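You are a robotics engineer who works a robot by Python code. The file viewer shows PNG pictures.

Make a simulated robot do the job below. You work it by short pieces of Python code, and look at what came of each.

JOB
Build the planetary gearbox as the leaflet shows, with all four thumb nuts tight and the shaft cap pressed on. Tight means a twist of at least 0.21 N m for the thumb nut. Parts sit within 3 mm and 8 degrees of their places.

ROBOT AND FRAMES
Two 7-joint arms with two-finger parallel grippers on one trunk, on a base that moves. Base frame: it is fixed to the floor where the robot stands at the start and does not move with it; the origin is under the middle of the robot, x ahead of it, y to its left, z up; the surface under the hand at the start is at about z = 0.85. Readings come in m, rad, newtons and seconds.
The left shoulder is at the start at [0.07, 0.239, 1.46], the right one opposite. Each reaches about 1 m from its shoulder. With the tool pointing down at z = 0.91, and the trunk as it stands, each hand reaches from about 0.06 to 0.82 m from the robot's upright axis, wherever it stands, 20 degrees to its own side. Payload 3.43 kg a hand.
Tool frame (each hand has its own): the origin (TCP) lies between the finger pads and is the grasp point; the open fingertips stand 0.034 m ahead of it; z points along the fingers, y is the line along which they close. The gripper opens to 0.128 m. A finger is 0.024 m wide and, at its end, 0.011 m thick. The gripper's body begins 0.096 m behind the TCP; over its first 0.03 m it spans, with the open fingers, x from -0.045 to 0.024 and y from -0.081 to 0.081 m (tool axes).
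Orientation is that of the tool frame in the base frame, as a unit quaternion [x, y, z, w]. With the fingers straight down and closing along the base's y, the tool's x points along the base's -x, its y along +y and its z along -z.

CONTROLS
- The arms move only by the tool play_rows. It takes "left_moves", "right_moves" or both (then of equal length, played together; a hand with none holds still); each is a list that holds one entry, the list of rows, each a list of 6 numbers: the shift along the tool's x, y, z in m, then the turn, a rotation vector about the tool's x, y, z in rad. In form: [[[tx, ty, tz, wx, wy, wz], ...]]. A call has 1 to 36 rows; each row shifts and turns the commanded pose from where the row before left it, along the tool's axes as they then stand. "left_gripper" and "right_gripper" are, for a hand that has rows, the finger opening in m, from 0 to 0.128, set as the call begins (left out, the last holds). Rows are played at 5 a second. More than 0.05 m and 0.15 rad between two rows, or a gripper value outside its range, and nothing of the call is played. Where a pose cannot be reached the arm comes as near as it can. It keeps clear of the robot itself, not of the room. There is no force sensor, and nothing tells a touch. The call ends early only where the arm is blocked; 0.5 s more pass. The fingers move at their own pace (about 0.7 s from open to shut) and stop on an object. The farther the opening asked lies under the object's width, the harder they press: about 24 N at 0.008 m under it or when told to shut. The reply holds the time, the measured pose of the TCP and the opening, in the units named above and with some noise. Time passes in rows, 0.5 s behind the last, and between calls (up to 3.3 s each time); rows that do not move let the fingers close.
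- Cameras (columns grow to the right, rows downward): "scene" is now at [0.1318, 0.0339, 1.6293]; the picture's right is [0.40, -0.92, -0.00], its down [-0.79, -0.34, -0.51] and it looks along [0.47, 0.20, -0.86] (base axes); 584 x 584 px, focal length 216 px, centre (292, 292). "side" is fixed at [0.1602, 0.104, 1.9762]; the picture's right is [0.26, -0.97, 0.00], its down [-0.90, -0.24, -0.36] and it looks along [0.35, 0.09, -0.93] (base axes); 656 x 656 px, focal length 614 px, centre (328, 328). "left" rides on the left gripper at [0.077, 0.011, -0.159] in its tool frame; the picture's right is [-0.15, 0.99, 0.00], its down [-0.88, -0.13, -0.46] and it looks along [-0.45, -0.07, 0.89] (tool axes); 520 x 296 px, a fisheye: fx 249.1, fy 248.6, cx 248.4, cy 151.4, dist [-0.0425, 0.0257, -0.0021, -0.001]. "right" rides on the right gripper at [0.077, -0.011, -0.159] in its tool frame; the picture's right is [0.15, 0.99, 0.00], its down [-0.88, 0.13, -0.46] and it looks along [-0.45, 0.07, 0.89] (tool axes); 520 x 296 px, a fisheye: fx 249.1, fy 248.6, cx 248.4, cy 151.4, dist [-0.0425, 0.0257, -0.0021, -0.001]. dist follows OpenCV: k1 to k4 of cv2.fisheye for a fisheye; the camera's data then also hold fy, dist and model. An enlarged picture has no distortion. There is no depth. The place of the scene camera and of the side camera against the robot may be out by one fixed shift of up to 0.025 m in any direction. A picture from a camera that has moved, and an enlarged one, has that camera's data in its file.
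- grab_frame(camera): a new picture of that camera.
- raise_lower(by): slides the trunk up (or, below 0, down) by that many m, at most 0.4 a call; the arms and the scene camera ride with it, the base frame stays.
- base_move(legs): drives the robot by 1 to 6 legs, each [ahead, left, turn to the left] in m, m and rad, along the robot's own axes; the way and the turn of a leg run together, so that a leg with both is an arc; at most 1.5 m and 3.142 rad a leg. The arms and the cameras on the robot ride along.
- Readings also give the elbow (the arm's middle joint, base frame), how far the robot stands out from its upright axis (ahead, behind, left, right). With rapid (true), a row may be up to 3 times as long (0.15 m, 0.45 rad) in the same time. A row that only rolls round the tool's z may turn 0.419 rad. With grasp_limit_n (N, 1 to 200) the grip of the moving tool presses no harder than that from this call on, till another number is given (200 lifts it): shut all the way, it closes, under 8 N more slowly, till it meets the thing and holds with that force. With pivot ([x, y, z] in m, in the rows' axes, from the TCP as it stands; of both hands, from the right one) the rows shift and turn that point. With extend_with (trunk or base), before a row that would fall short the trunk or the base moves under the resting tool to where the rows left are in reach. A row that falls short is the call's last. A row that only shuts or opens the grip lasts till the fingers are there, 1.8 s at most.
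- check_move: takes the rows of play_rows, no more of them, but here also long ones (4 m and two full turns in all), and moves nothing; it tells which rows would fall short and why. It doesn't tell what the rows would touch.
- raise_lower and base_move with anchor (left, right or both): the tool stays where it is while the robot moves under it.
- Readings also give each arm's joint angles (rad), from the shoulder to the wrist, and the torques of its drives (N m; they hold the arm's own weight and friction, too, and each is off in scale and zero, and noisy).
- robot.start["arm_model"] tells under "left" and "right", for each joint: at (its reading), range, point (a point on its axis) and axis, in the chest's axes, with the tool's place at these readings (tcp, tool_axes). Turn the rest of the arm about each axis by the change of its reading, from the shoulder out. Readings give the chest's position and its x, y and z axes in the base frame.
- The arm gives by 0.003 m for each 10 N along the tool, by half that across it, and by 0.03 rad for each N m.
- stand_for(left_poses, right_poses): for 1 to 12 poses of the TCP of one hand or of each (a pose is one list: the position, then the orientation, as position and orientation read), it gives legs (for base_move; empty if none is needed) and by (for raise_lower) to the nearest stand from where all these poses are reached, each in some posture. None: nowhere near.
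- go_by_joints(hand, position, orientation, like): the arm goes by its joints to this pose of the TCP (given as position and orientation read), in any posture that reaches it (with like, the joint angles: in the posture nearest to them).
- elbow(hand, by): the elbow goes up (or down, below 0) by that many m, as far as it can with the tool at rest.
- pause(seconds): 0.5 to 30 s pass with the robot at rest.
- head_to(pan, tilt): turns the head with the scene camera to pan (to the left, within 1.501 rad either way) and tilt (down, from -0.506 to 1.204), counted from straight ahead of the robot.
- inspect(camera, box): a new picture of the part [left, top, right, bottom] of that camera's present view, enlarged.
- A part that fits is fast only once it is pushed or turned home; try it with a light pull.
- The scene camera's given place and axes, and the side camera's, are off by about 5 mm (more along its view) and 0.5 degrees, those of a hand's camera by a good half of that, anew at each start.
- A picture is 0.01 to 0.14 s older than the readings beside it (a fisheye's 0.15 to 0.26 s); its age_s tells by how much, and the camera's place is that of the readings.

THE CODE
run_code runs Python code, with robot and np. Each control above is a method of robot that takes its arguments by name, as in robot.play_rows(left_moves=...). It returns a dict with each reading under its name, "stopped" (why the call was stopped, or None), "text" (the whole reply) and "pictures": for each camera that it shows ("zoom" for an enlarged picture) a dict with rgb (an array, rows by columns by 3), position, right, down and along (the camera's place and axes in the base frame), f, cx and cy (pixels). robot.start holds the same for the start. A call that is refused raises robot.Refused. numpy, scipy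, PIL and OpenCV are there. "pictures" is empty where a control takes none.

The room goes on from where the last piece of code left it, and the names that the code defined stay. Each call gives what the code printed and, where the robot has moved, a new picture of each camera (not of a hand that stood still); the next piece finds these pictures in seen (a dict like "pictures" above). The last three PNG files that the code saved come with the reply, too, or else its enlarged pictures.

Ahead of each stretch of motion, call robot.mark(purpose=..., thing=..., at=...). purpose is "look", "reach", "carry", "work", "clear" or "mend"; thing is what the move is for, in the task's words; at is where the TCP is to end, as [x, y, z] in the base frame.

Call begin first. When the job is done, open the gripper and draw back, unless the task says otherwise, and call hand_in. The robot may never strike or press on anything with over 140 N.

Request:
begin()

```text
The code runs in /workdir/runs/start0.
time_s: 0.0
left_position: [0.6024, 0.3565, 1.198]
left_orientation: [0.0, 1.0, 0.0, 0.0]
left_opening: 0.1281
left_joint angles: [1.342, 0.955, -1.307, 1.768, 1.456, -1.669, 0.791]
left_joint torques: [21.91, 2.0, 8.97, 0.62, 0.03, 0.11, -0.17]
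left_elbow: [0.3362, 0.5705, 1.4046]
right_position: [0.5636, -0.2127, 0.9992]
right_orientation: [0.0, 1.0, 0.001, -0.001]
right_opening: 0.1279
right_joint angles: [0.496, 0.365, -0.499, 1.78, 0.59, -2.014, 0.602]
right_joint torques: [18.88, 5.2, 5.91, 6.87, 0.0, -0.12, -0.09]
right_elbow: [0.2876, -0.3819, 1.1155]
trunk travel left (down, up): [-0.94, 0.0]
robot x, y, heading: [-0.0038, -0.0017, 0.001]
stands out: [0.657, 0.299, 0.653, 0.457]
chest position: [0.0055, 0.0013, 1.4585]
chest axes: [[1.0, 0.0, -0.0039], [0.0, 1.0, -0.0008], [0.0039, 0.0008, 1.0]]
head pan, tilt: [0.407, 1.033]
at 0 s; pictures: scene, right, left, side
```

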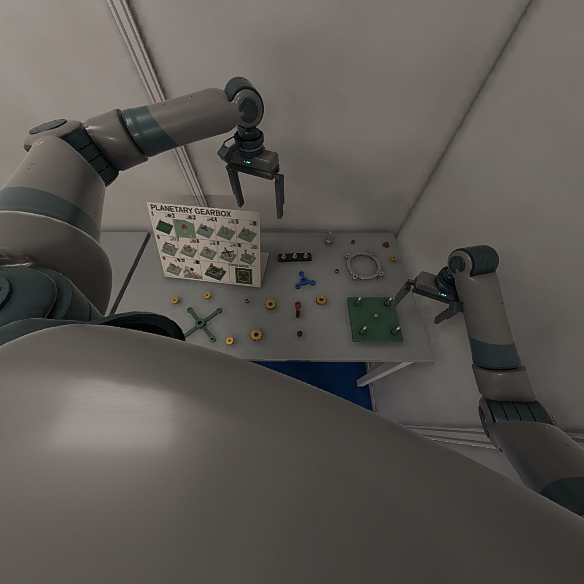

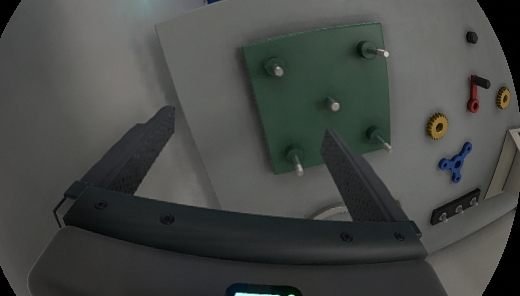

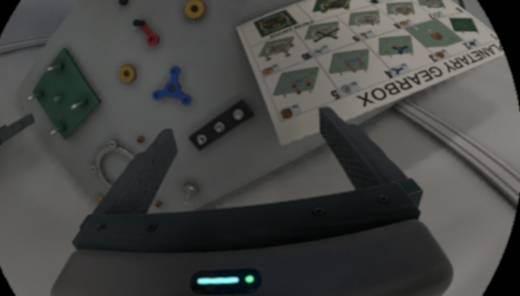

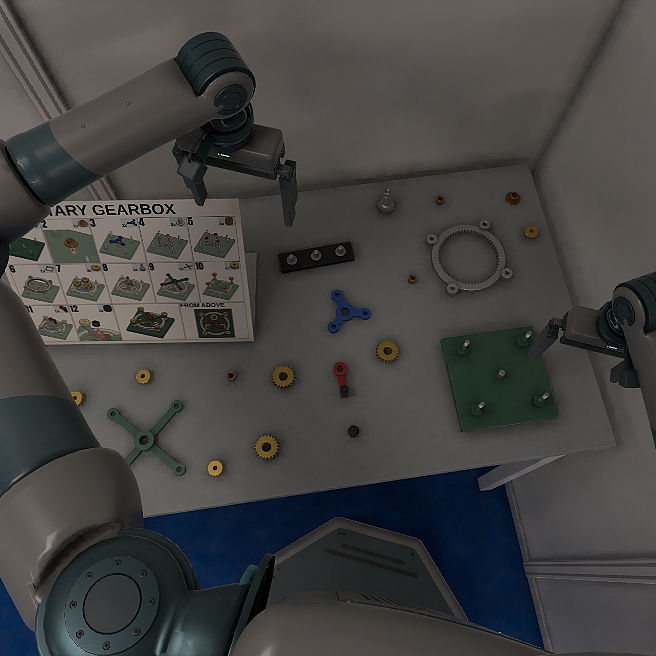

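```python
from PIL import Image
import cv2
print(robot.start.keys())
print(robot.start['arm_model'])
for k,v in robot.start['pictures'].items():
    print(k,{a:b for a,b in v.items() if a!='rgb'})
def zoom(cam,box,name=None):
    r=robot.inspect(camera=cam,box=box)
    p=r['pictures']['zoom']
    if name: Image.fromarray(p['rgb']).save(name)
    return p
p=zoom('side',[0,190,130,320],'a.png'); print(p['rgb'].shape,{a:b for a,b in p.items() if a!='rgb'})
p=zoom('side',[120,190,260,330],'b.png')
p=zoom('scene',[140,185,270,315],'c.png')
```

```text
dict_keys(['stopped', 'text', 'time_s', 'left_position', 'left_orientation', 'left_opening', 'left_joint angles', 'left_joint torques', 'left_elbow', 'right_position', 'right_orientation', 'right_opening', 'right_joint angles', 'right_joint torques', 'right_elbow', 'trunk travel left (down, up)', 'robot x, y, heading', 'stands out', 'chest position', 'chest axes', 'head pan, tilt', 'pictures', 'arm_model'])
{'left': {'at': [1.34251, 0.95522, -1.30708, 1.76854, 1.45508, -1.66888, 0.79081], 'range': [[-1.15192, 2.96706], [-0.40143, 2.56563], [-2.56563, 2.56563], [0.03491, 2.51327], [-2.86234, 2.86234], [-2.00713, 2.00713], [-3.00197, 3.00197]], 'point': [[0.0644, 0.1621, 0.0007], [0.0644, 0.2382, 0.0008], [0.1367, 0.3432, -0.0156], [0.3325, 0.5699, -0.0514], [0.4312, 0.5162, -0.044], [0.5914, 0.3544, -0.0207], [0.5917, 0.3544, -0.0757]], 'axis': [[0.0, -1.0, -0.0008], [0.2226, -0.0008, 0.9749], [-0.5629, -0.8165, 0.1279], [-0.0074, -0.1497, -0.9887], [-0.6997, 0.7071, -0.1018], [-0.7105, -0.7037, -0.0049], [-0.0062, -0.0007, 1.0]], 'slides': [False, False, False, False, False, False, False], 'tcp': [0.5928, 0.3546, -0.2567], 'tool_axes': [[-1.0, -0.0007, -0.0062], [-0.0007, 1.0, 0.0007], [0.0062, 0.0007, -1.0]]}, 'right': {'at':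 [0.49567, 0.36512, -0.49864, 1.77936, 0.59027, -2.01498, 0.60161], 'range': [[-1.15192, 2.96706], [-0.40143, 2.56563], [-2.56563, 2.56563], [0.03491, 2.51327], [-2.86234, 2.86234], [-2.00713, 2.00713], [-3.00197, 3.00197]], 'point': [[0.0644, -0.1645, 0.0005], [0.0644, -0.2406, 0.0004], [0.1219, -0.2864, -0.105], [0.2839, -0.3787, -0.3421], [0.3838, -0.3321, -0.3196], [0.5535, -0.2152, -0.22], [0.5539, -0.2152, -0.275]], 'axis': [[0.0, -1.0, -0.0008], [-0.8778, 0.0004, -0.479], [0.4474, -0.3564, -0.8203], [0.2696, -0.8208, 0.5036], [0.7416, 0.5106, 0.4351], [0.5659, -0.8245, 0.0031], [0.0067, 0.0009, -1.0]], 'slides': [False, False, False, False, False, False, False], 'tcp': [0.5551, -0.215, -0.456], 'tool_axes': [[-1.0, 0.0, -0.0067], [0.0, 1.0, 0.0009], [0.0067, 0.0009, -1.0]]}}
scene {'position': array([0.1318, 0.0339, 1.6293]), 'right': array([ 3.960e-01, -9.182e-01, -8.000e-04]), 'down': array([-0.7907, -0.3406, -0.5086]), 'along': array([ 0.4668,  0.202 , -0.861 ]), 'f': 216.0, 'cx': 292.0, 'cy': 292.0, 'age_s': 0.042}
right {'position': array([ 0.4871, -0.2242,  1.1591]), 'right': array([-1.467e-01,  9.892e-01, -5.000e-04]), 'down': array([0.8803, 0.1307, 0.456 ]), 'along': array([ 0.4512,  0.0665, -0.89  ]), 'f': 249.1, 'cx': 248.4, 'cy': 151.4, 'fy': 248.6, 'dist': array([-0.0425,  0.0257, -0.0021, -0.001 ]), 'model': 'fisheye', 'age_s': 0.167}
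left {'position': array([0.5245, 0.368 , 1.357 ]), 'right': array([ 0.1442,  0.9895, -0.0015]), 'down': array([ 0.882 , -0.1279,  0.4535]), 'along': array([ 0.4486, -0.0667, -0.8912]), 'f': 249.1, 'cx': 248.4, 'cy': 151.4, 'fy': 248.6, 'dist': array([-0.0425,  0.0257, -0.0021, -0.001 ]), 'model': 'fisheye', 'age_s': 0.218}
side {'position': array([0.1602, 0.104 , 1.9762]), 'right': array([ 0.2578, -0.9662,  0.    ]), 'down': array([-0.9011, -0.2404, -0.3608]), 'along': array([ 0.3486,  0.093 , -0.9326]), 'f': 613.7, 'cx': 328.0, 'cy': 328.0, 'age_s': 0.042}
(656, 656, 3) {'position': array([0.1602, 0.104 , 1.9762]), 'right': array([ 0.2578, -0.9662,  0.    ]), 'down': array([-0.9011, -0.2404, -0.3608]), 'along': array([ 0.3486,  0.093 , -0.9326]), 'f': 3096.7, 'cx': 1655.1, 'cy': 696.4, 'age_s': 0.042}
at 0 s; pictures: a.png, b.png, c.png
```

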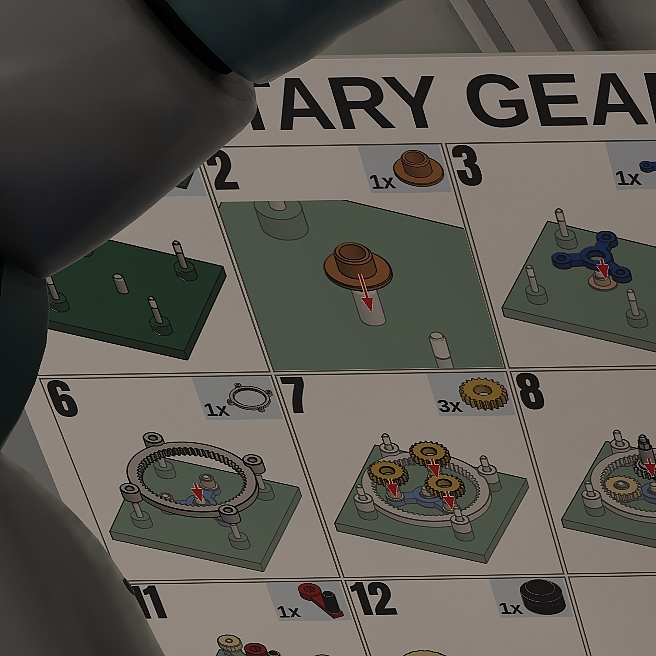

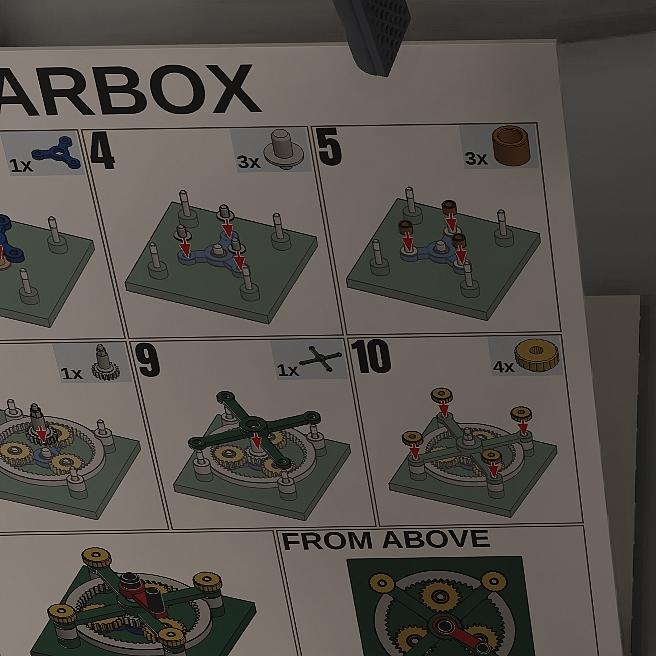

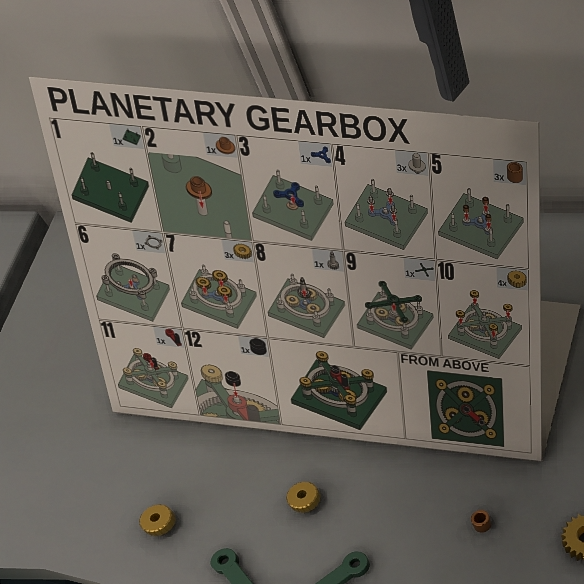

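```python
p=zoom('side',[20,265,130,375],'a.png')
p=zoom('side',[115,270,225,380],'b.png')
p=zoom('side',[170,275,260,365],'c.png')
```

```text
at 0 s; pictures: a.png, b.png, c.png
```

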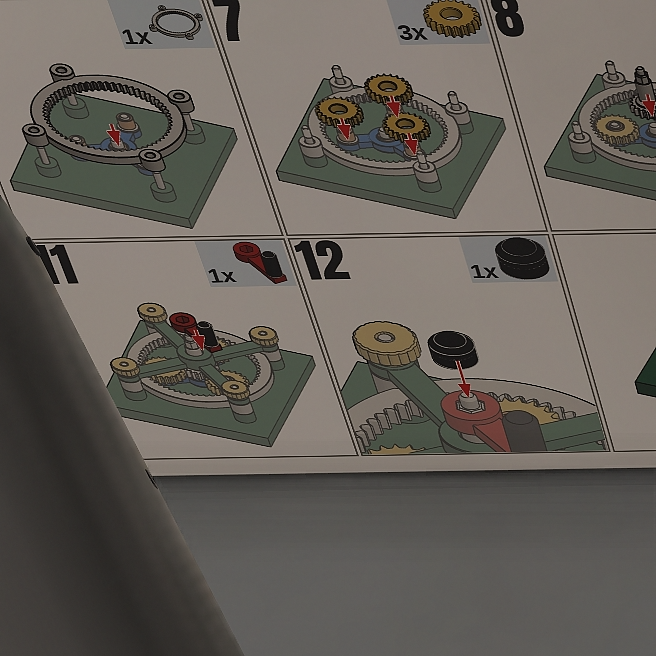

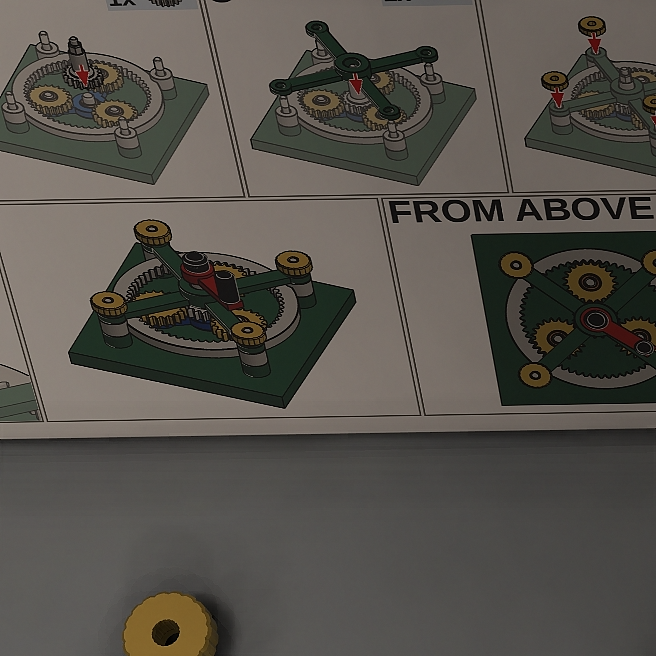

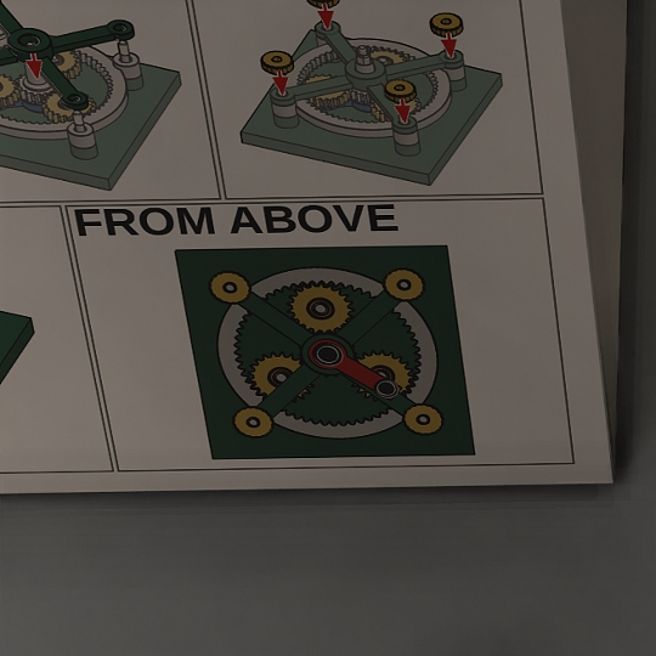

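```python
p=zoom('side',[430,315,570,455],'a.png')
p=zoom('side',[410,175,550,315],'b.png')
p=zoom('side',[270,180,420,330],'c.png')
```

```text
at 0 s; pictures: a.png, b.png, c.png
```

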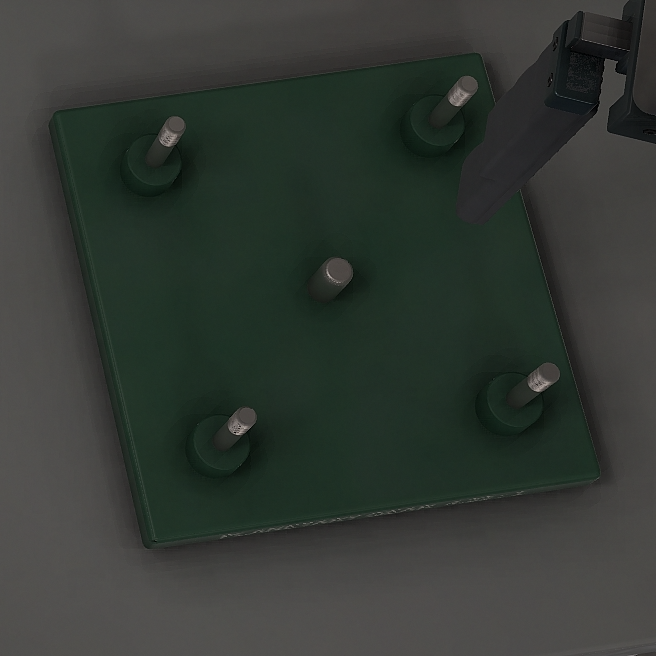

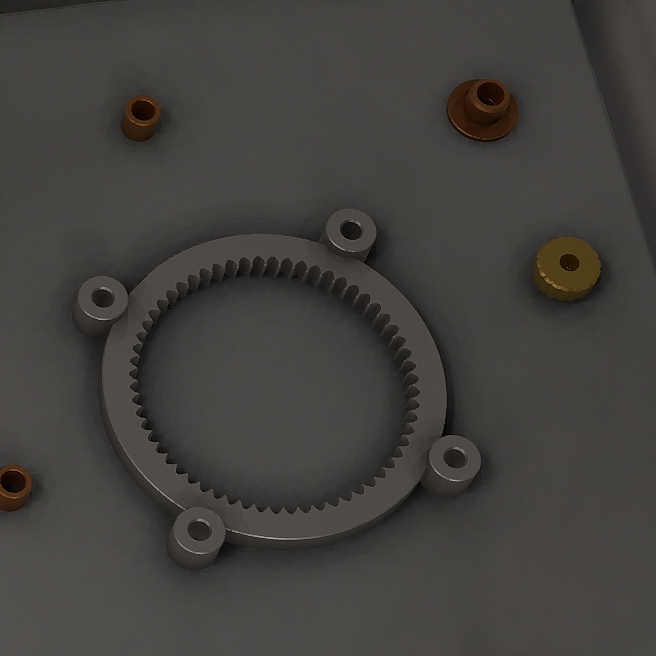

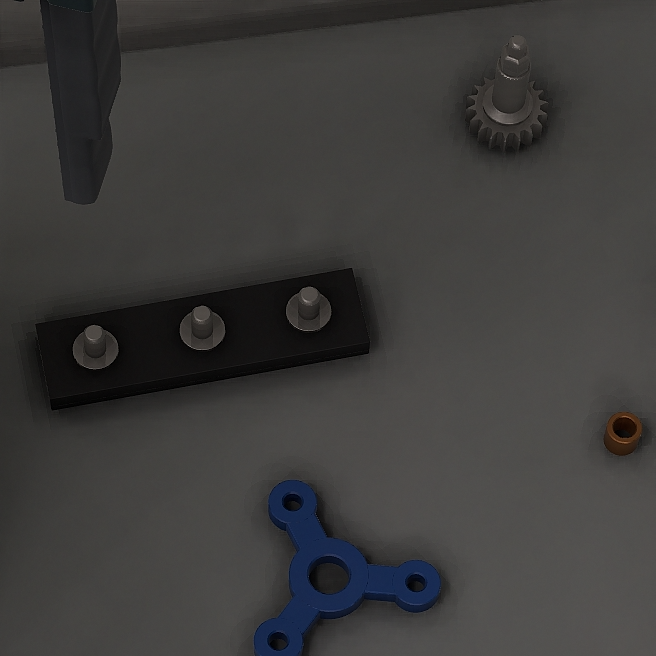

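```python
p=zoom('side',[300,330,410,440],'a.png')
p=zoom('side',[190,355,310,475],'b.png')
p=zoom('side',[60,360,200,500],'c.png')
```

```text
at 0 s; pictures: a.png, b.png, c.png
```

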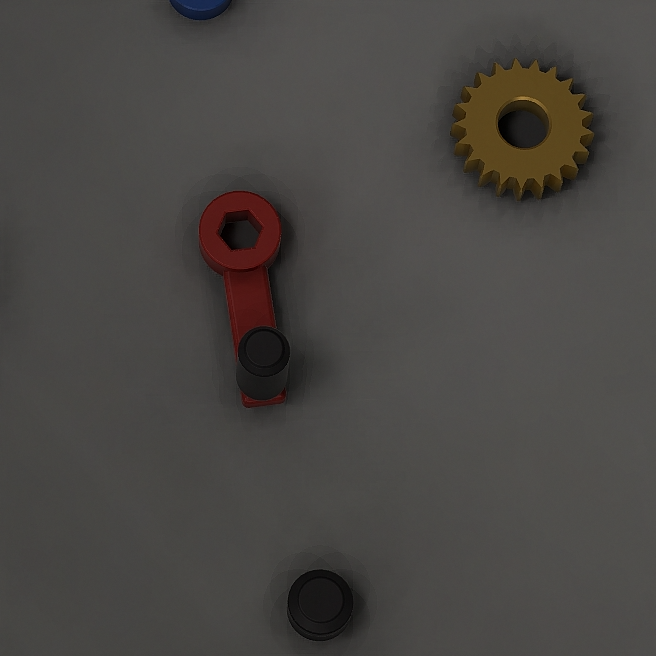

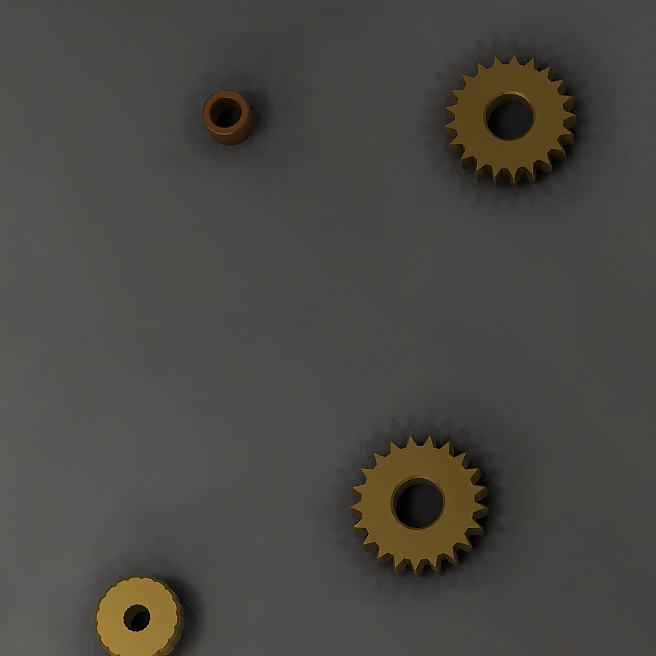

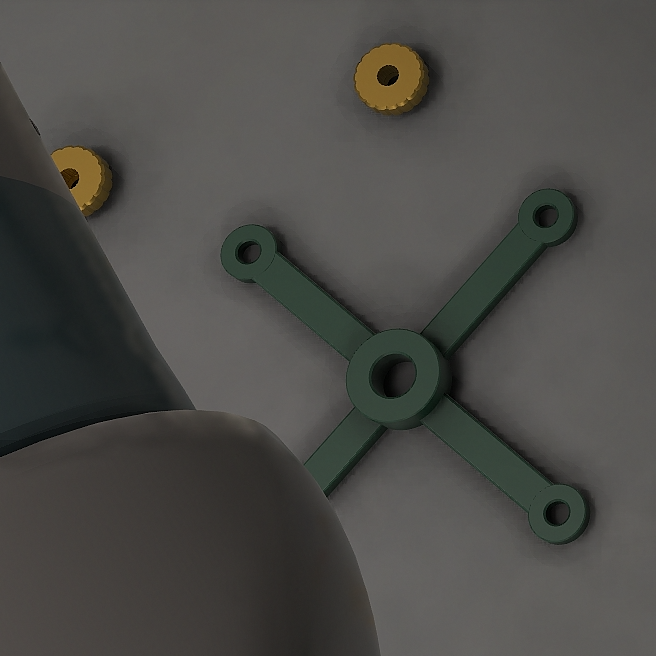

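```python
def z2(cam,box,name,s=1000):
    p=zoom(cam,box)
    Image.fromarray(p['rgb']).resize((s,s),Image.LANCZOS).save(name)
    return p
p=z2('side',[90,212,200,322],'a.png')
p=z2('side',[145,212,255,322],'b.png')
p=z2('side',[45,255,155,365],'c.png')
```

```text
at 0 s; pictures: a.png, b.png, c.png
```

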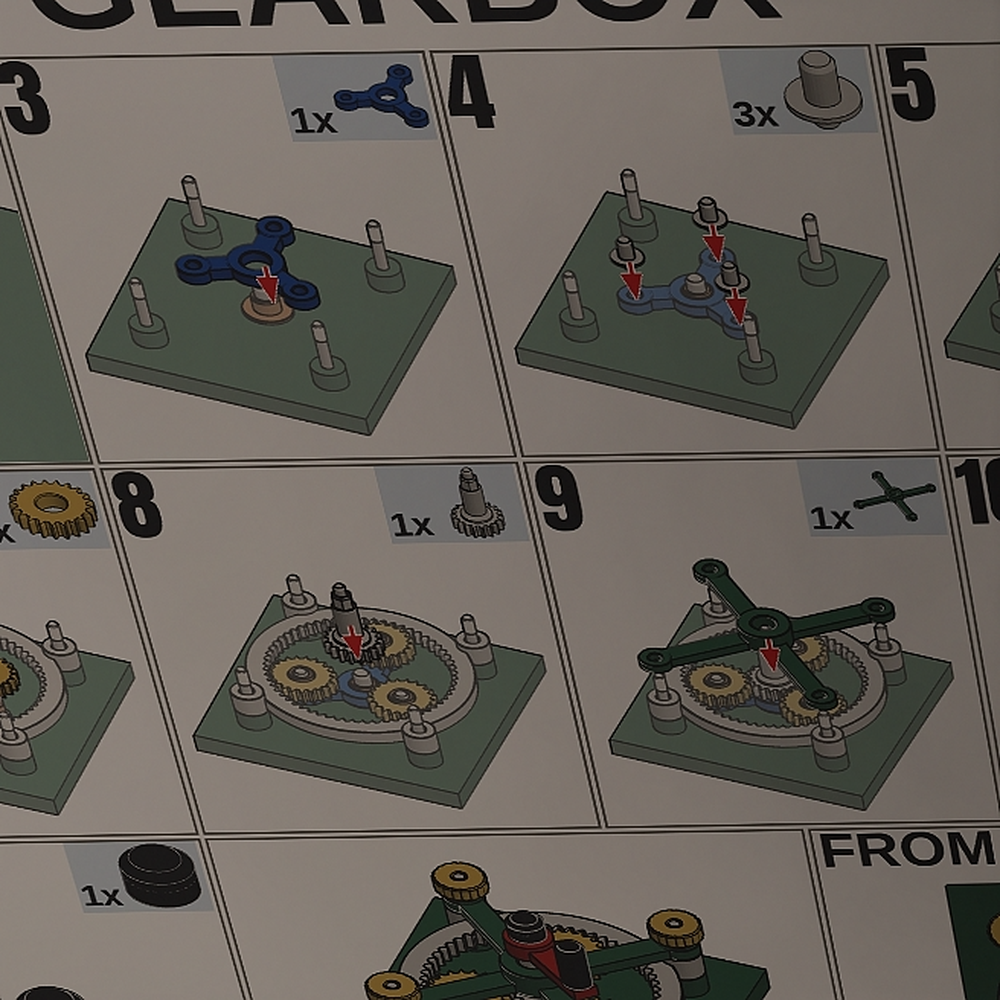

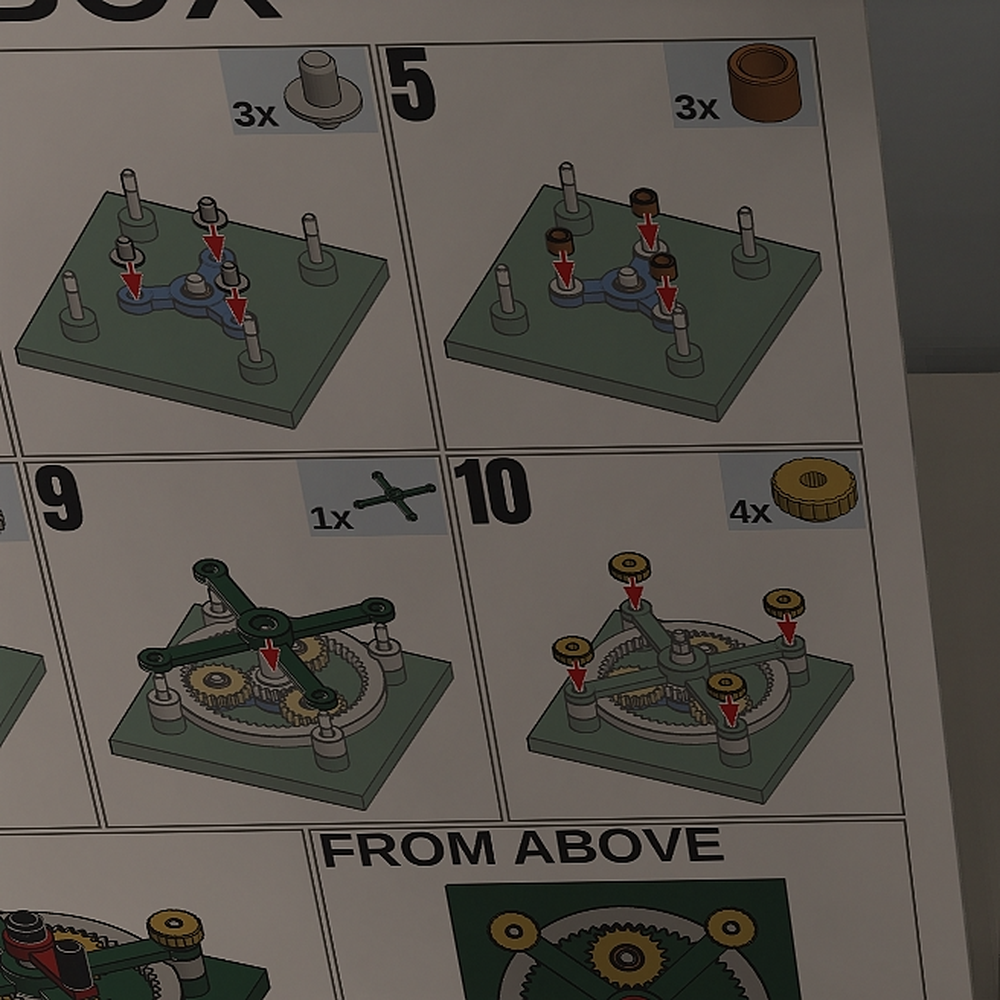

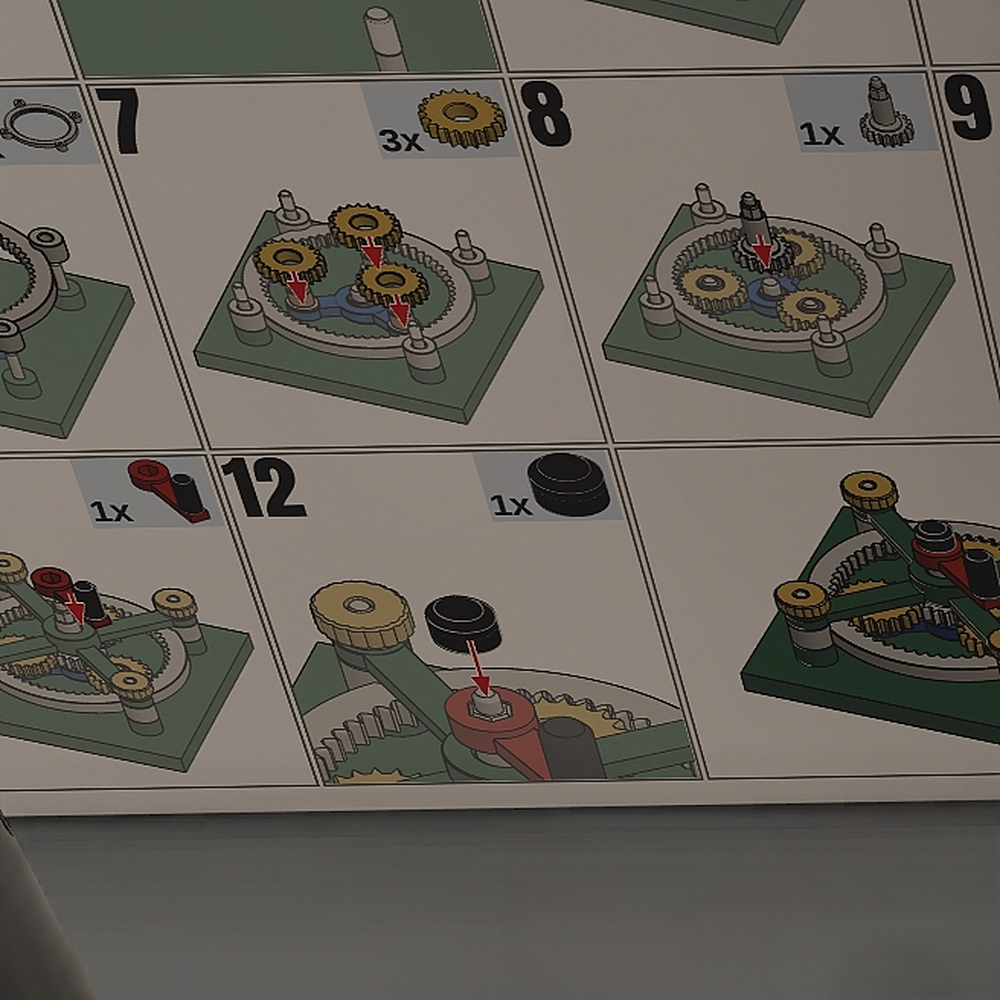

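```python
import time, pickle, os
PIC={}
def Z(cam,box,key=None,name=None,s=None):
    r=robot.inspect(camera=cam,box=[int(round(b)) for b in box])
    p=r['pictures']['zoom']; p['cam']=cam; p['rd']={k:v for k,v in r.items() if k not in('pictures','text')}
    if key: PIC[key]=p
    if name:
        im=Image.fromarray(p['rgb'])
        if s: im=im.resize((s,int(s*im.height/im.width)),Image.LANCZOS)
        im.save(name)
    return p
t=time.time()
p=Z('right',[235,10,405,180],'r0_base','a.png'); print(time.time()-t, p['rgb'].shape,{a:b for a,b in p.items() if a!='rgb'})
p=Z('right',[290,60,376,146],'r0_c','b.png'); print(p['rgb'].shape,{a:b for a,b in p.items() if a not in('rgb','rd')})
p=Z('scene',[330,270,428,368],'s0_base','c.png'); print(p['rgb'].shape,{a:b for a,b in p.items() if a not in('rgb','rd')})
r=robot.grab_frame(camera='right'); print(r['text'])
```

```text
1.5858776569366455 (520, 520, 3) {'position': array([ 0.4871, -0.2242,  1.1591]), 'right': array([-1.467e-01,  9.892e-01, -5.000e-04]), 'down': array([0.8803, 0.1307, 0.456 ]), 'along': array([ 0.4512,  0.0665, -0.89  ]), 'f': 559.5, 'cx': 34.3, 'cy': 441.4, 'age_s': 0.167, 'cam': 'right', 'rd': {'stopped': None, '2.25 times; it has an f, cx and cy of its own': ''}}
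(520, 520, 3) {'position': array([ 0.4871, -0.2242,  1.1591]), 'right': array([-1.467e-01,  9.892e-01, -5.000e-04]), 'down': array([0.8803, 0.1307, 0.456 ]), 'along': array([ 0.4512,  0.0665, -0.89  ]), 'f': 1196.1, 'cx': -202.1, 'cy': 531.9, 'age_s': 0.167, 'cam': 'right'}
(584, 584, 3) {'position': array([0.1318, 0.0339, 1.6293]), 'right': array([ 3.960e-01, -9.182e-01, -8.000e-04]), 'down': array([-0.7907, -0.3406, -0.5086]), 'along': array([ 0.4668,  0.202 , -0.861 ]), 'f': 1287.2, 'cx': -226.4, 'cy': 131.1, 'age_s': 0.042, 'cam': 'scene'}
taken
at 0 s; pictures: a.png, b.png, c.png
```

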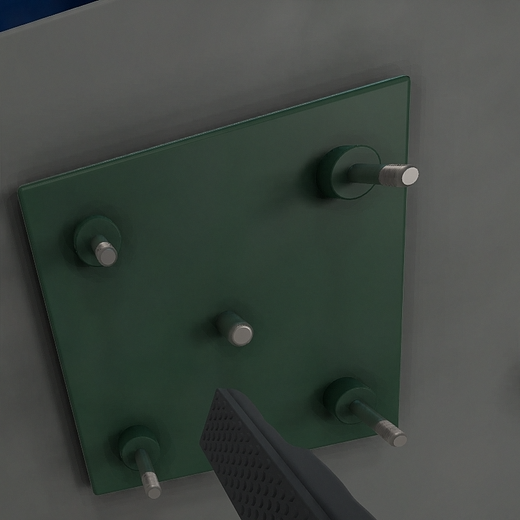

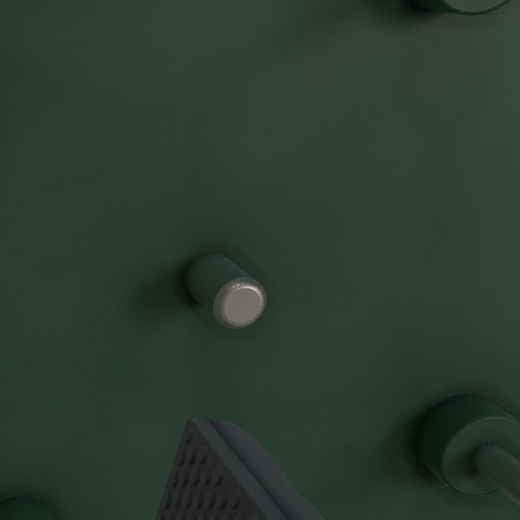

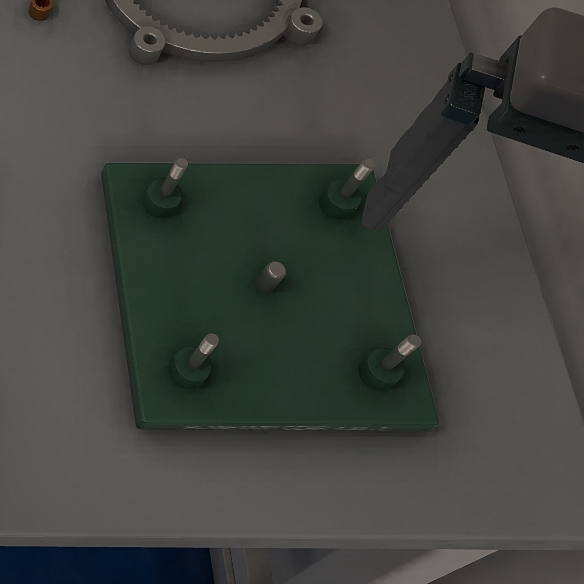

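```python
from scipy.spatial.transform import Rotation as Rot
from scipy.optimize import least_squares
from scipy import ndimage as ndi
np.set_printoptions(precision=4,suppress=True,linewidth=150)
for i in range(3):
    r=robot.grab_frame(camera='right'); p=r['pictures']['right']; print(p['position'],p['along'],p['age_s'])
p=Z('left',[20,35,135,150],'l0_base','a.png',800)
p=Z('left',[110,0,270,160],'l0_mid','b.png',800)
p=Z('right',[400,20,520,230],'r0_mid','c.png',800)
for k in ['l0_base','l0_mid','r0_mid']: print(PIC[k]['rgb'].shape,{a:b for a,b in PIC[k].items() if a not in('rgb','rd')})
```

```text
[ 0.4871 -0.2242  1.1591] [ 0.4512  0.0665 -0.89  ] 0.167
[ 0.4871 -0.2242  1.1591] [ 0.4512  0.0665 -0.89  ] 0.167
[ 0.4871 -0.2242  1.1591] [ 0.4512  0.0665 -0.89  ] 0.167
(520, 520, 3) {'position': array([0.5245, 0.368 , 1.357 ]), 'right': array([ 0.1442,  0.9895, -0.0015]), 'down': array([ 0.882 , -0.1279,  0.4535]), 'along': array([ 0.4486, -0.0667, -0.8912]), 'f': 490.5, 'cx': 762.3, 'cy': 456.0, 'age_s': 0.218, 'cam': 'left'}
(520, 520, 3) {'position': array([0.5245, 0.368 , 1.357 ]), 'right': array([ 0.1442,  0.9895, -0.0015]), 'down': array([ 0.882 , -0.1279,  0.4535]), 'along': array([ 0.4486, -0.0667, -0.8912]), 'f': 602.4, 'cx': 455.7, 'cy': 496.1, 'age_s': 0.218, 'cam': 'left'}
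(520, 520, 3) {'position': array([ 0.4871, -0.2242,  1.1591]), 'right': array([-0.1467,  0.9892, -0.0005]), 'down': array([0.8803, 0.1307, 0.456 ]), 'along': array([ 0.4512,  0.0665, -0.89  ]), 'f': 121.2, 'cx': 259.8, 'cy': 259.8, 'age_s': 0.167, 'cam': 'right'}
at 0 s; pictures: a.png, b.png, c.png
```

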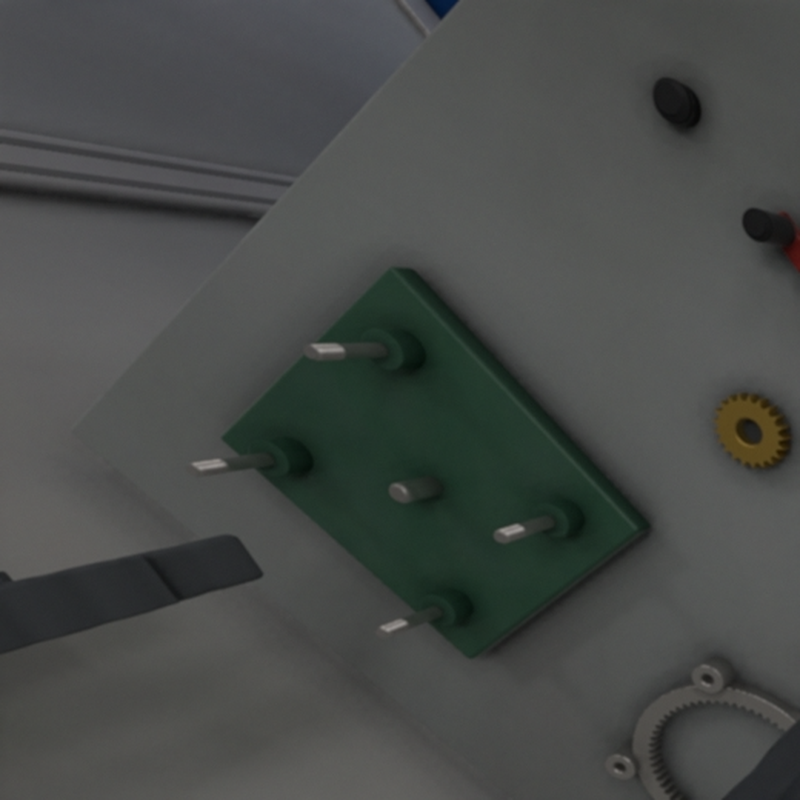

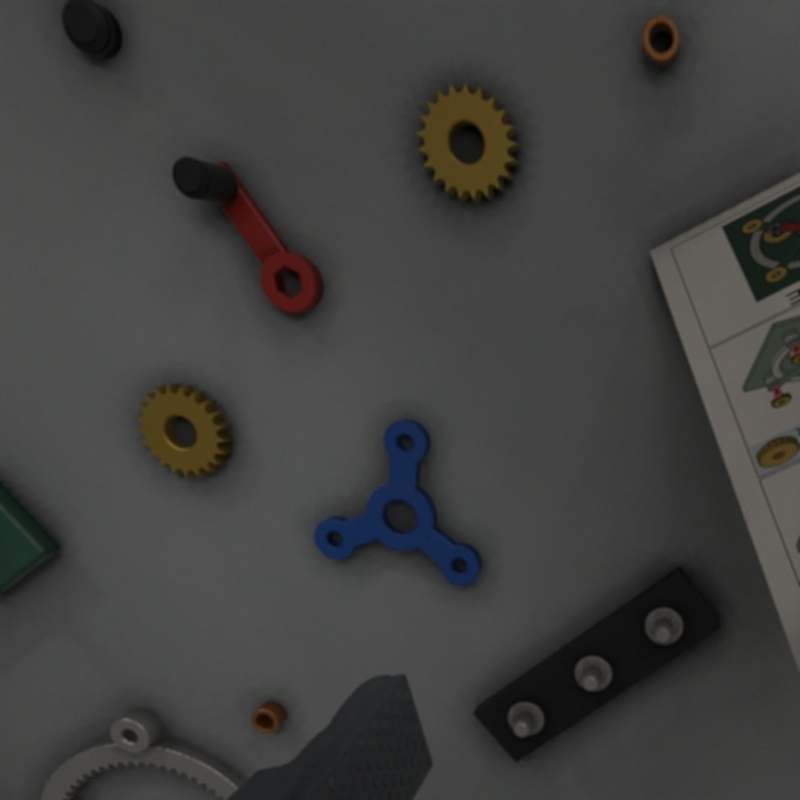

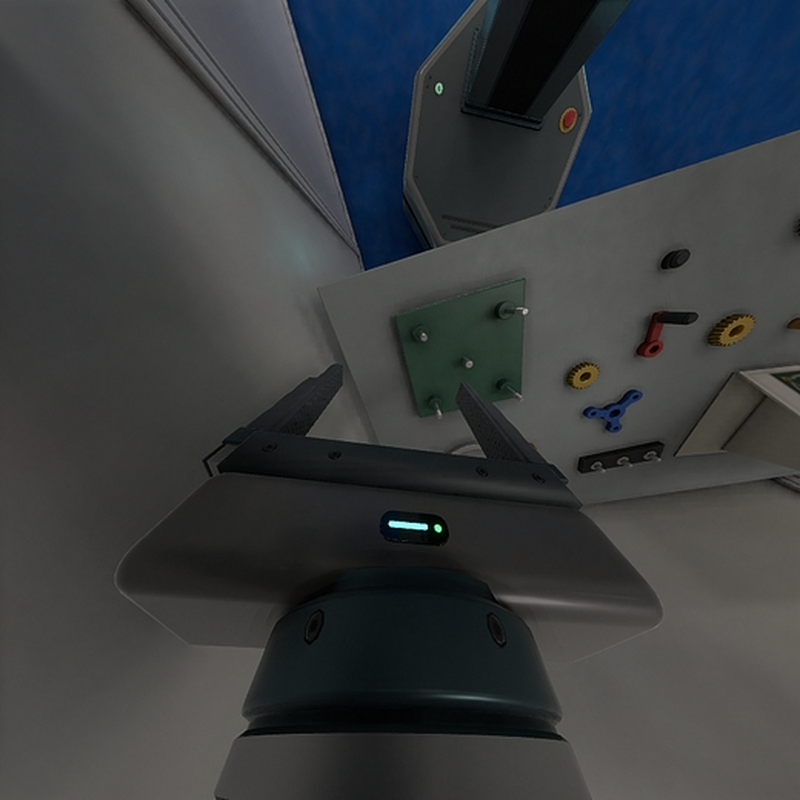

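```python
def camR(p): 
    M=np.stack([p['right'],p['down'],p['along']],1).astype(float)
    u,s,vt=np.linalg.svd(M); return u@vt
def proj(p,X,C=None,R=None):
    C=p.get('C',p['position']) if C is None else C; R=(p['R'] if 'R' in p else camR(p)) if R is None else R
    Y=(np.asarray(X,float)-C)@R
    return np.stack([p['f']*Y[...,0]/Y[...,2]+p['cx'],p['f']*Y[...,1]/Y[...,2]+p['cy']],-1)
def ray(p,uv):
    uv=np.asarray(uv,float); R=p['R'] if 'R' in p else camR(p)
    d=np.stack([(uv[...,0]-p['cx'])/p['f'],(uv[...,1]-p['cy'])/p['f'],np.ones(uv.shape[:-1])],-1)@R.T
    return d
def atz(p,uv,z):
    d=ray(p,uv); C=p.get('C',p['position'])
    return C+d*((z-C[2])/d[...,2])[...,None]
Z('side',[430,315,570,455],'d0_base');Z('side',[410,175,550,315],'d0_ring');Z('side',[270,180,420,330],'d0_pins')
Z('side',[300,330,410,440],'d0_crank');Z('side',[190,355,310,475],'d0_gears');Z('side',[60,360,200,500],'d0_spider')
Z('scene',[310,222,408,320],'s0_ring','a.png');Z('scene',[235,245,333,343],'s0_mid','b.png');Z('scene',[165,270,263,368],'s0_left','c.png')
```

```text
at 0 s; pictures: a.png, b.png, c.png
```

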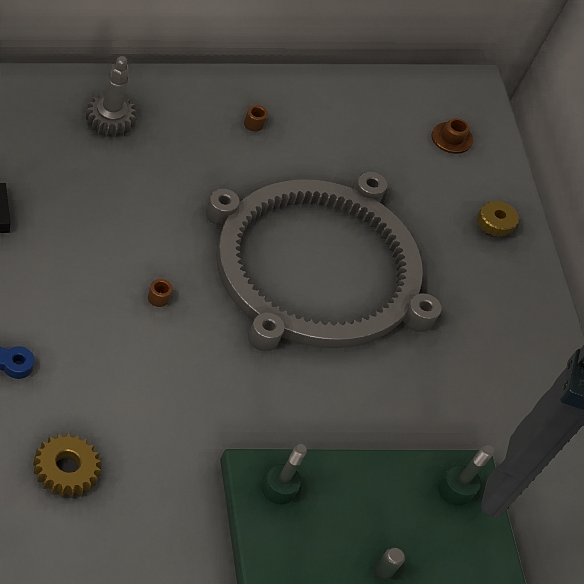

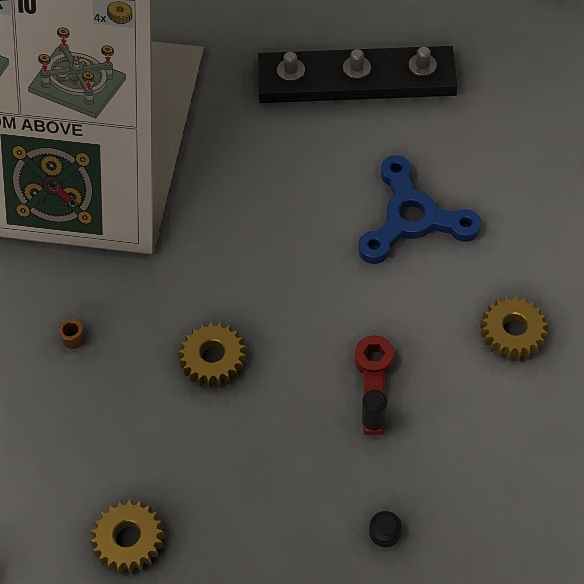

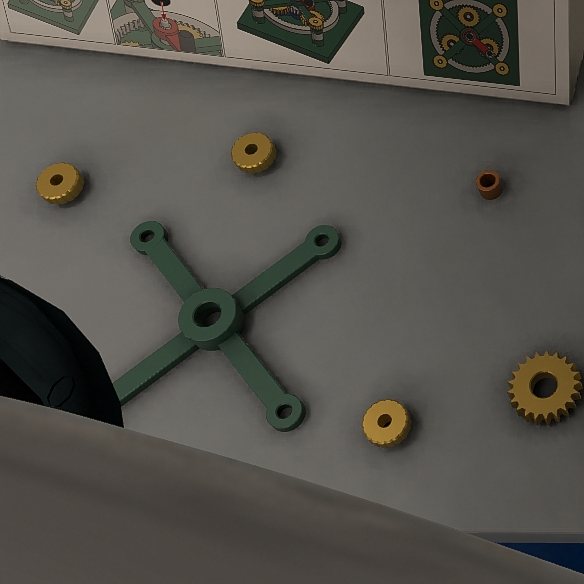

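```python
k=0.65
OBS={
'FL':[('d0_base',175,125),('s0_base',181,163),('r0_base',399,440),('l0_base',501*k,536*k)],
'FR':[('d0_base',467,84),('s0_base',368,164),('r0_base',153,492),('l0_base',383*k,630*k)],
'NL':[('d0_base',246,415),('s0_base',212,340),('r0_base',410,176),('l0_base',313*k,351*k)],
'NR':[('d0_base',549,371),('s0_base',415,341),('r0_base',107,254),('l0_base',197*k,467*k)],
'C':[('d0_base',339,269),('s0_base',277,270),('r0_base',241,334),('l0_base',399*k,492*k)],
'pl1':[('d0_crank',524,123),('s0_mid',515,324),('l0_mid',181*k,429*k),('l0_base',750*k,430*k)],
'pl2':[('d0_gears',510,116),('s0_mid',212,351),('l0_mid',466*k,141*k)],
'pl3':[('d0_gears',418,502),('s0_mid',126,533),('s0_left',544,384)],
'bu3':[('d0_gears',226,110),('s0_mid',71,328),('l0_mid',661*k,39*k),('s0_left',488,180)],
'bu2':[('d0_pins',624,428),('s0_ring',162,287),('l0_mid',266*k,719*k)],
'bu1':[('d0_ring',143,109),('s0_ring',258,112)],
'fb':[('d0_ring',491,94),('s0_ring',458,126)],
'nut1':[('d0_ring',569,262),('s0_ring',500,214)],
'nut2':[('d0_gears',137,618),('s0_left',385,421)],
'nut3':[('d0_spider',388,75),('s0_left',251,149)],
'nut4':[('d0_spider',69,178),('s0_left',57,180)],
'rgNL':[('d0_ring',200,529),('s0_ring',269,325),('l0_mid',129*k,735*k),('l0_base',707*k,678*k)],
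'rgNR':[('d0_ring',455,457),('s0_ring',426,305),('l0_base',620*k,766*k)],
'rgFL':[('d0_ring',103,297),('s0_ring',224,199)],
'rgFR':[('d0_ring',351,229),('s0_ring',373,182)],
'car':[('d0_pins',329,573),('s0_mid',413,211),('l0_mid',400*k,515*k)],
'carF':[('d0_pins',292,501),('s0_mid',396,167),('l0_mid',459*k,565*k)],
'carR':[('d0_pins',416,582),('s0_mid',466,222),('l0_mid',334*k,538*k)],
'carN':[('d0_pins',278,640),('s0_mid',374,244),('l0_mid',405*k,441*k)],
'pin1':[('d0_pins',309,294),('s0_mid',424,51),('l0_mid',521*k,728*k)],
'pin2':[('d0_pins',202,313),('s0_mid',357,54),('l0_mid',591*k,683*k)],
'pin3':[('d0_pins',94,332),('s0_mid',290,56),('l0_mid',664*k,635*k)],
'sun':[('d0_pins',518,41),('s0_ring',122,60)],
'crank':[('d0_crank',240,230),('s0_mid',374,352),('l0_mid',289*k,282*k)],
'knob':[('d0_crank',264,348),('s0_mid',374,401),('l0_mid',189*k,177*k)],
'cap':[('d0_crank',321,599),('s0_mid',386,524),('l0_mid',82*k,24*k)],
'sp':[('d0_spider',393,375),('s0_left',207,314)],
'spFL':[('d0_spider',248,251),('s0_left',147,236)],
'spFR':[('d0_spider',546,215),('s0_left',322,239)],
'spNR':[('d0_spider',557,512),('s0_left',284,410)],
}
names=list(OBS); cams=['side','scene','right','left']
sig={'side':(0.015,0.009),'scene':(0.015,0.009),'right':(0.002,0.005),'left':(0.002,0.005)}
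def res(x):
    out=[]; cp=x[:24].reshape(4,6); P=x[24:].reshape(-1,3)
    for i,n in enumerate(names):
        for key,u,v in OBS[n]:
            p=PIC[key]; c=cp[cams.index(p['cam'])]
            out+=list((proj(p,P[i],p['position']+c[:3],Rot.from_rotvec(c[3:]).as_matrix()@camR(p))-[u,v])/0.8)
    for j,c in enumerate(cams): out+=list(cp[j,:3]/sig[c][0])+list(cp[j,3:]/sig[c][1])
    ix=lambda n:P[names.index(n)]
    for grp in (['pl1','pl2','pl3'],['bu1','bu2','bu3'],['nut1','nut2','nut3','nut4'],['rgNL','rgNR','rgFL','rgFR'],['FL','FR','NL','NR'],['carF','carR','carN'],['pin1','pin2','pin3'],['spFL','spFR','spNR']):
        for n in grp[1:]: out.append((ix(n)[2]-ix(grp[0])[2])/0.0001)
    return np.array(out)
x0=np.r_[np.zeros(24),np.concatenate([atz(PIC[OBS[n][0][0]],OBS[n][0][1:],0.87) for n in names])]
s=least_squares(res,x0,loss='soft_l1',x_scale=0.001)
print(np.sqrt(np.mean(s.fun**2))); print(s.x[:24].reshape(4,6))
P0={n:s.x[24+3*i:27+3*i] for i,n in enumerate(names)}
for n in names: print(n,P0[n])
CAM0={c:s.x[6*j:6*j+6] for j,c in enumerate(cams)}
for a,b in [('FL','FR'),('NL','NR'),('NL','FL'),('NR','FR'),('FL','NR'),('rgNL','rgFR'),('rgNR','rgFL'),('spFL','spNR'),('car','carF'),('car','carR'),('car','carN'),('pin1','pin3'),('crank','knob')]:
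    d=P0[b]-P0[a]; print(a,b,np.linalg.norm(d[:2]).round(4),np.degrees(np.arctan2(d[1],d[0])).round(2))
```

```text
0.46867173318402816
[[-0.006   0.0038 -0.0206 -0.0024  0.0001 -0.0027]
 [-0.0041  0.0008 -0.0103  0.0001  0.0045  0.0043]
 [-0.0002  0.0002 -0.0017 -0.0026 -0.0001  0.005 ]
 [ 0.0004 -0.0003  0.003  -0.0061  0.0028 -0.0032]]
FL [ 0.5775 -0.04    0.9261]
FR [ 0.6225 -0.1454  0.9261]
NL [ 0.4725 -0.0852  0.9261]
NR [ 0.5173 -0.1907  0.9261]
C [ 0.5475 -0.1157  0.8962]
pl1 [0.5467 0.0925 0.8647]
pl2 [0.4484 0.2684 0.8647]
pl3 [0.3159 0.2607 0.8647]
bu3 [0.4255 0.3614 0.8662]
bu2 [0.7065 0.0787 0.8662]
bu1 [0.8999 0.0607 0.8662]
fb [ 0.9463 -0.0867  0.8674]
nut1 [ 0.8703 -0.132   0.8676]
nut2 [0.257  0.3362 0.8676]
nut3 [0.3818 0.5184 0.8676]
nut4 [0.311  0.6229 0.8676]
rgNL [ 0.7022 -0.0008  0.8716]
rgNR [ 0.7624 -0.098   0.8716]
rgFL [0.7993 0.0597 0.8716]
rgFR [ 0.8597 -0.0377  0.8716]
car [0.6053 0.1897 0.8619]
carF [0.6348 0.2143 0.8627]
carR [0.6109 0.1516 0.8627]
carN [0.5687 0.2036 0.8627]
pin1 [0.7276 0.2306 0.8813]
pin2 [0.7059 0.275  0.8813]
pin3 [0.6842 0.3195 0.8813]
sun [0.8597 0.1671 0.9157]
crank [0.4901 0.1703 0.8638]
knob [0.4474 0.1525 0.8913]
cap [0.3835 0.1179 0.8666]
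sp [0.2709 0.4729 0.8707]
spFL [0.3028 0.5477 0.8607]
spFR [0.3459 0.4412 0.8607]
spNR [0.2395 0.3985 0.8607]
FL FR 0.1145 -66.86
NL NR 0.1146 -66.99
NL FL 0.1143 23.25
NR FR 0.1146 23.31
FL NR 0.1622 -111.79
rgNL rgFR 0.1618 -13.2
rgNR rgFL 0.162 76.85
spFL spNR 0.162 -112.96
car carF 0.0384 39.74
car carR 0.0385 -81.57
car carN 0.0391 159.23
pin1 pin3 0.099 116.03
crank knob 0.0463 -157.41
at 0 s; pictures: none, as the robot has not moved
```

```python
def fixcam(p):
    c=CAM0[p['cam']]; p['C']=p['position']+c[:3]; p['R']=Rot.from_rotvec(c[3:]).as_matrix()@camR(p); return p
for k_,p in PIC.items(): fixcam(p)
for c in cams: 
    if c in('side','scene'):
        PIC[c+'0']=fixcam(dict(robot.start['pictures'][c],cam=c))
TH=np.radians(23.15); U=np.array([np.cos(TH),np.sin(TH),0]); V=np.array([-np.sin(TH),np.cos(TH),0]); EZ=np.array([0,0,1.])
def uv(X): X=np.asarray(X); return np.stack([X@U,X@V,X[...,2]],-1)
def xy(u,v,z): return u*U+v*V+z*EZ
for n in names: print(n,uv(P0[n]))
for q in [(145,515),(617,447),(530,165),(253,342),(257,253)]: print(q,uv(atz(PIC['side0'],q,0.854)))
for q in [(146,231),(397,233),(434,361)]: print(q,uv(atz(PIC['scene0'],q,0.854)))
fixcam(Z('side',[440,420,656,636],'d0_leg','a.png'))
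fixcam(Z('scene',[330,320,470,460],'s0_leg','b.png'))
fixcam(Z('scene',[350,170,470,290],'s0_corner','c.png'))
```

```text
FL [ 0.5153 -0.2639  0.9261]
FR [ 0.5153 -0.3784  0.9261]
NL [ 0.401  -0.2641  0.9261]
NR [ 0.4007 -0.3787  0.9261]
C [ 0.4579 -0.3217  0.8962]
pl1 [ 0.5391 -0.1298  0.8647]
pl2 [0.5178 0.0705 0.8647]
pl3 [0.3929 0.1155 0.8647]
bu3 [0.5333 0.165  0.8662]
bu2 [ 0.6805 -0.2054  0.8662]
bu1 [ 0.8513 -0.298   0.8662]
fb [ 0.836  -0.4517  0.8674]
nut1 [ 0.7483 -0.4635  0.8676]
nut2 [0.3685 0.2081 0.8676]
nut3 [0.5548 0.3265 0.8676]
nut4 [0.5308 0.4505 0.8676]
rgNL [ 0.6454 -0.2768  0.8716]
rgNR [ 0.6625 -0.3899  0.8716]
rgFL [ 0.7584 -0.2593  0.8716]
rgFR [ 0.7756 -0.3727  0.8716]
car [ 0.6311 -0.0635  0.8619]
carF [ 0.668  -0.0526  0.8627]
carR [ 0.6213 -0.1008  0.8627]
carN [ 0.6029 -0.0364  0.8627]
pin1 [ 0.7597 -0.074   0.8813]
pin2 [ 0.7572 -0.0247  0.8813]
pin3 [0.7547 0.0248 0.8813]
sun [ 0.8562 -0.1843  0.9157]
crank [ 0.5176 -0.0361  0.8638]
knob [ 0.4713 -0.0356  0.8913]
cap [ 0.399  -0.0424  0.8666]
sp [0.435  0.3283 0.8707]
spFL [0.4937 0.3846 0.8607]
spFR [0.4915 0.2697 0.8607]
spNR [0.3769 0.2722 0.8607]
(145, 515) [0.3088 0.3358 0.854 ]
(617, 447) [ 0.3034 -0.5051  0.854 ]
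(530, 165) [ 0.9128 -0.5094  0.854 ]
(253, 342) [0.5969 0.1198 0.854 ]
(257, 253) [0.7858 0.0923 0.854 ]
(146, 231) [0.9229 0.7093 0.854 ]
(397, 233) [ 0.9151 -0.5224  0.854 ]
(434, 361) [ 0.3057 -0.5051  0.854 ]
at 0 s; pictures: a.png, b.png, c.png
```

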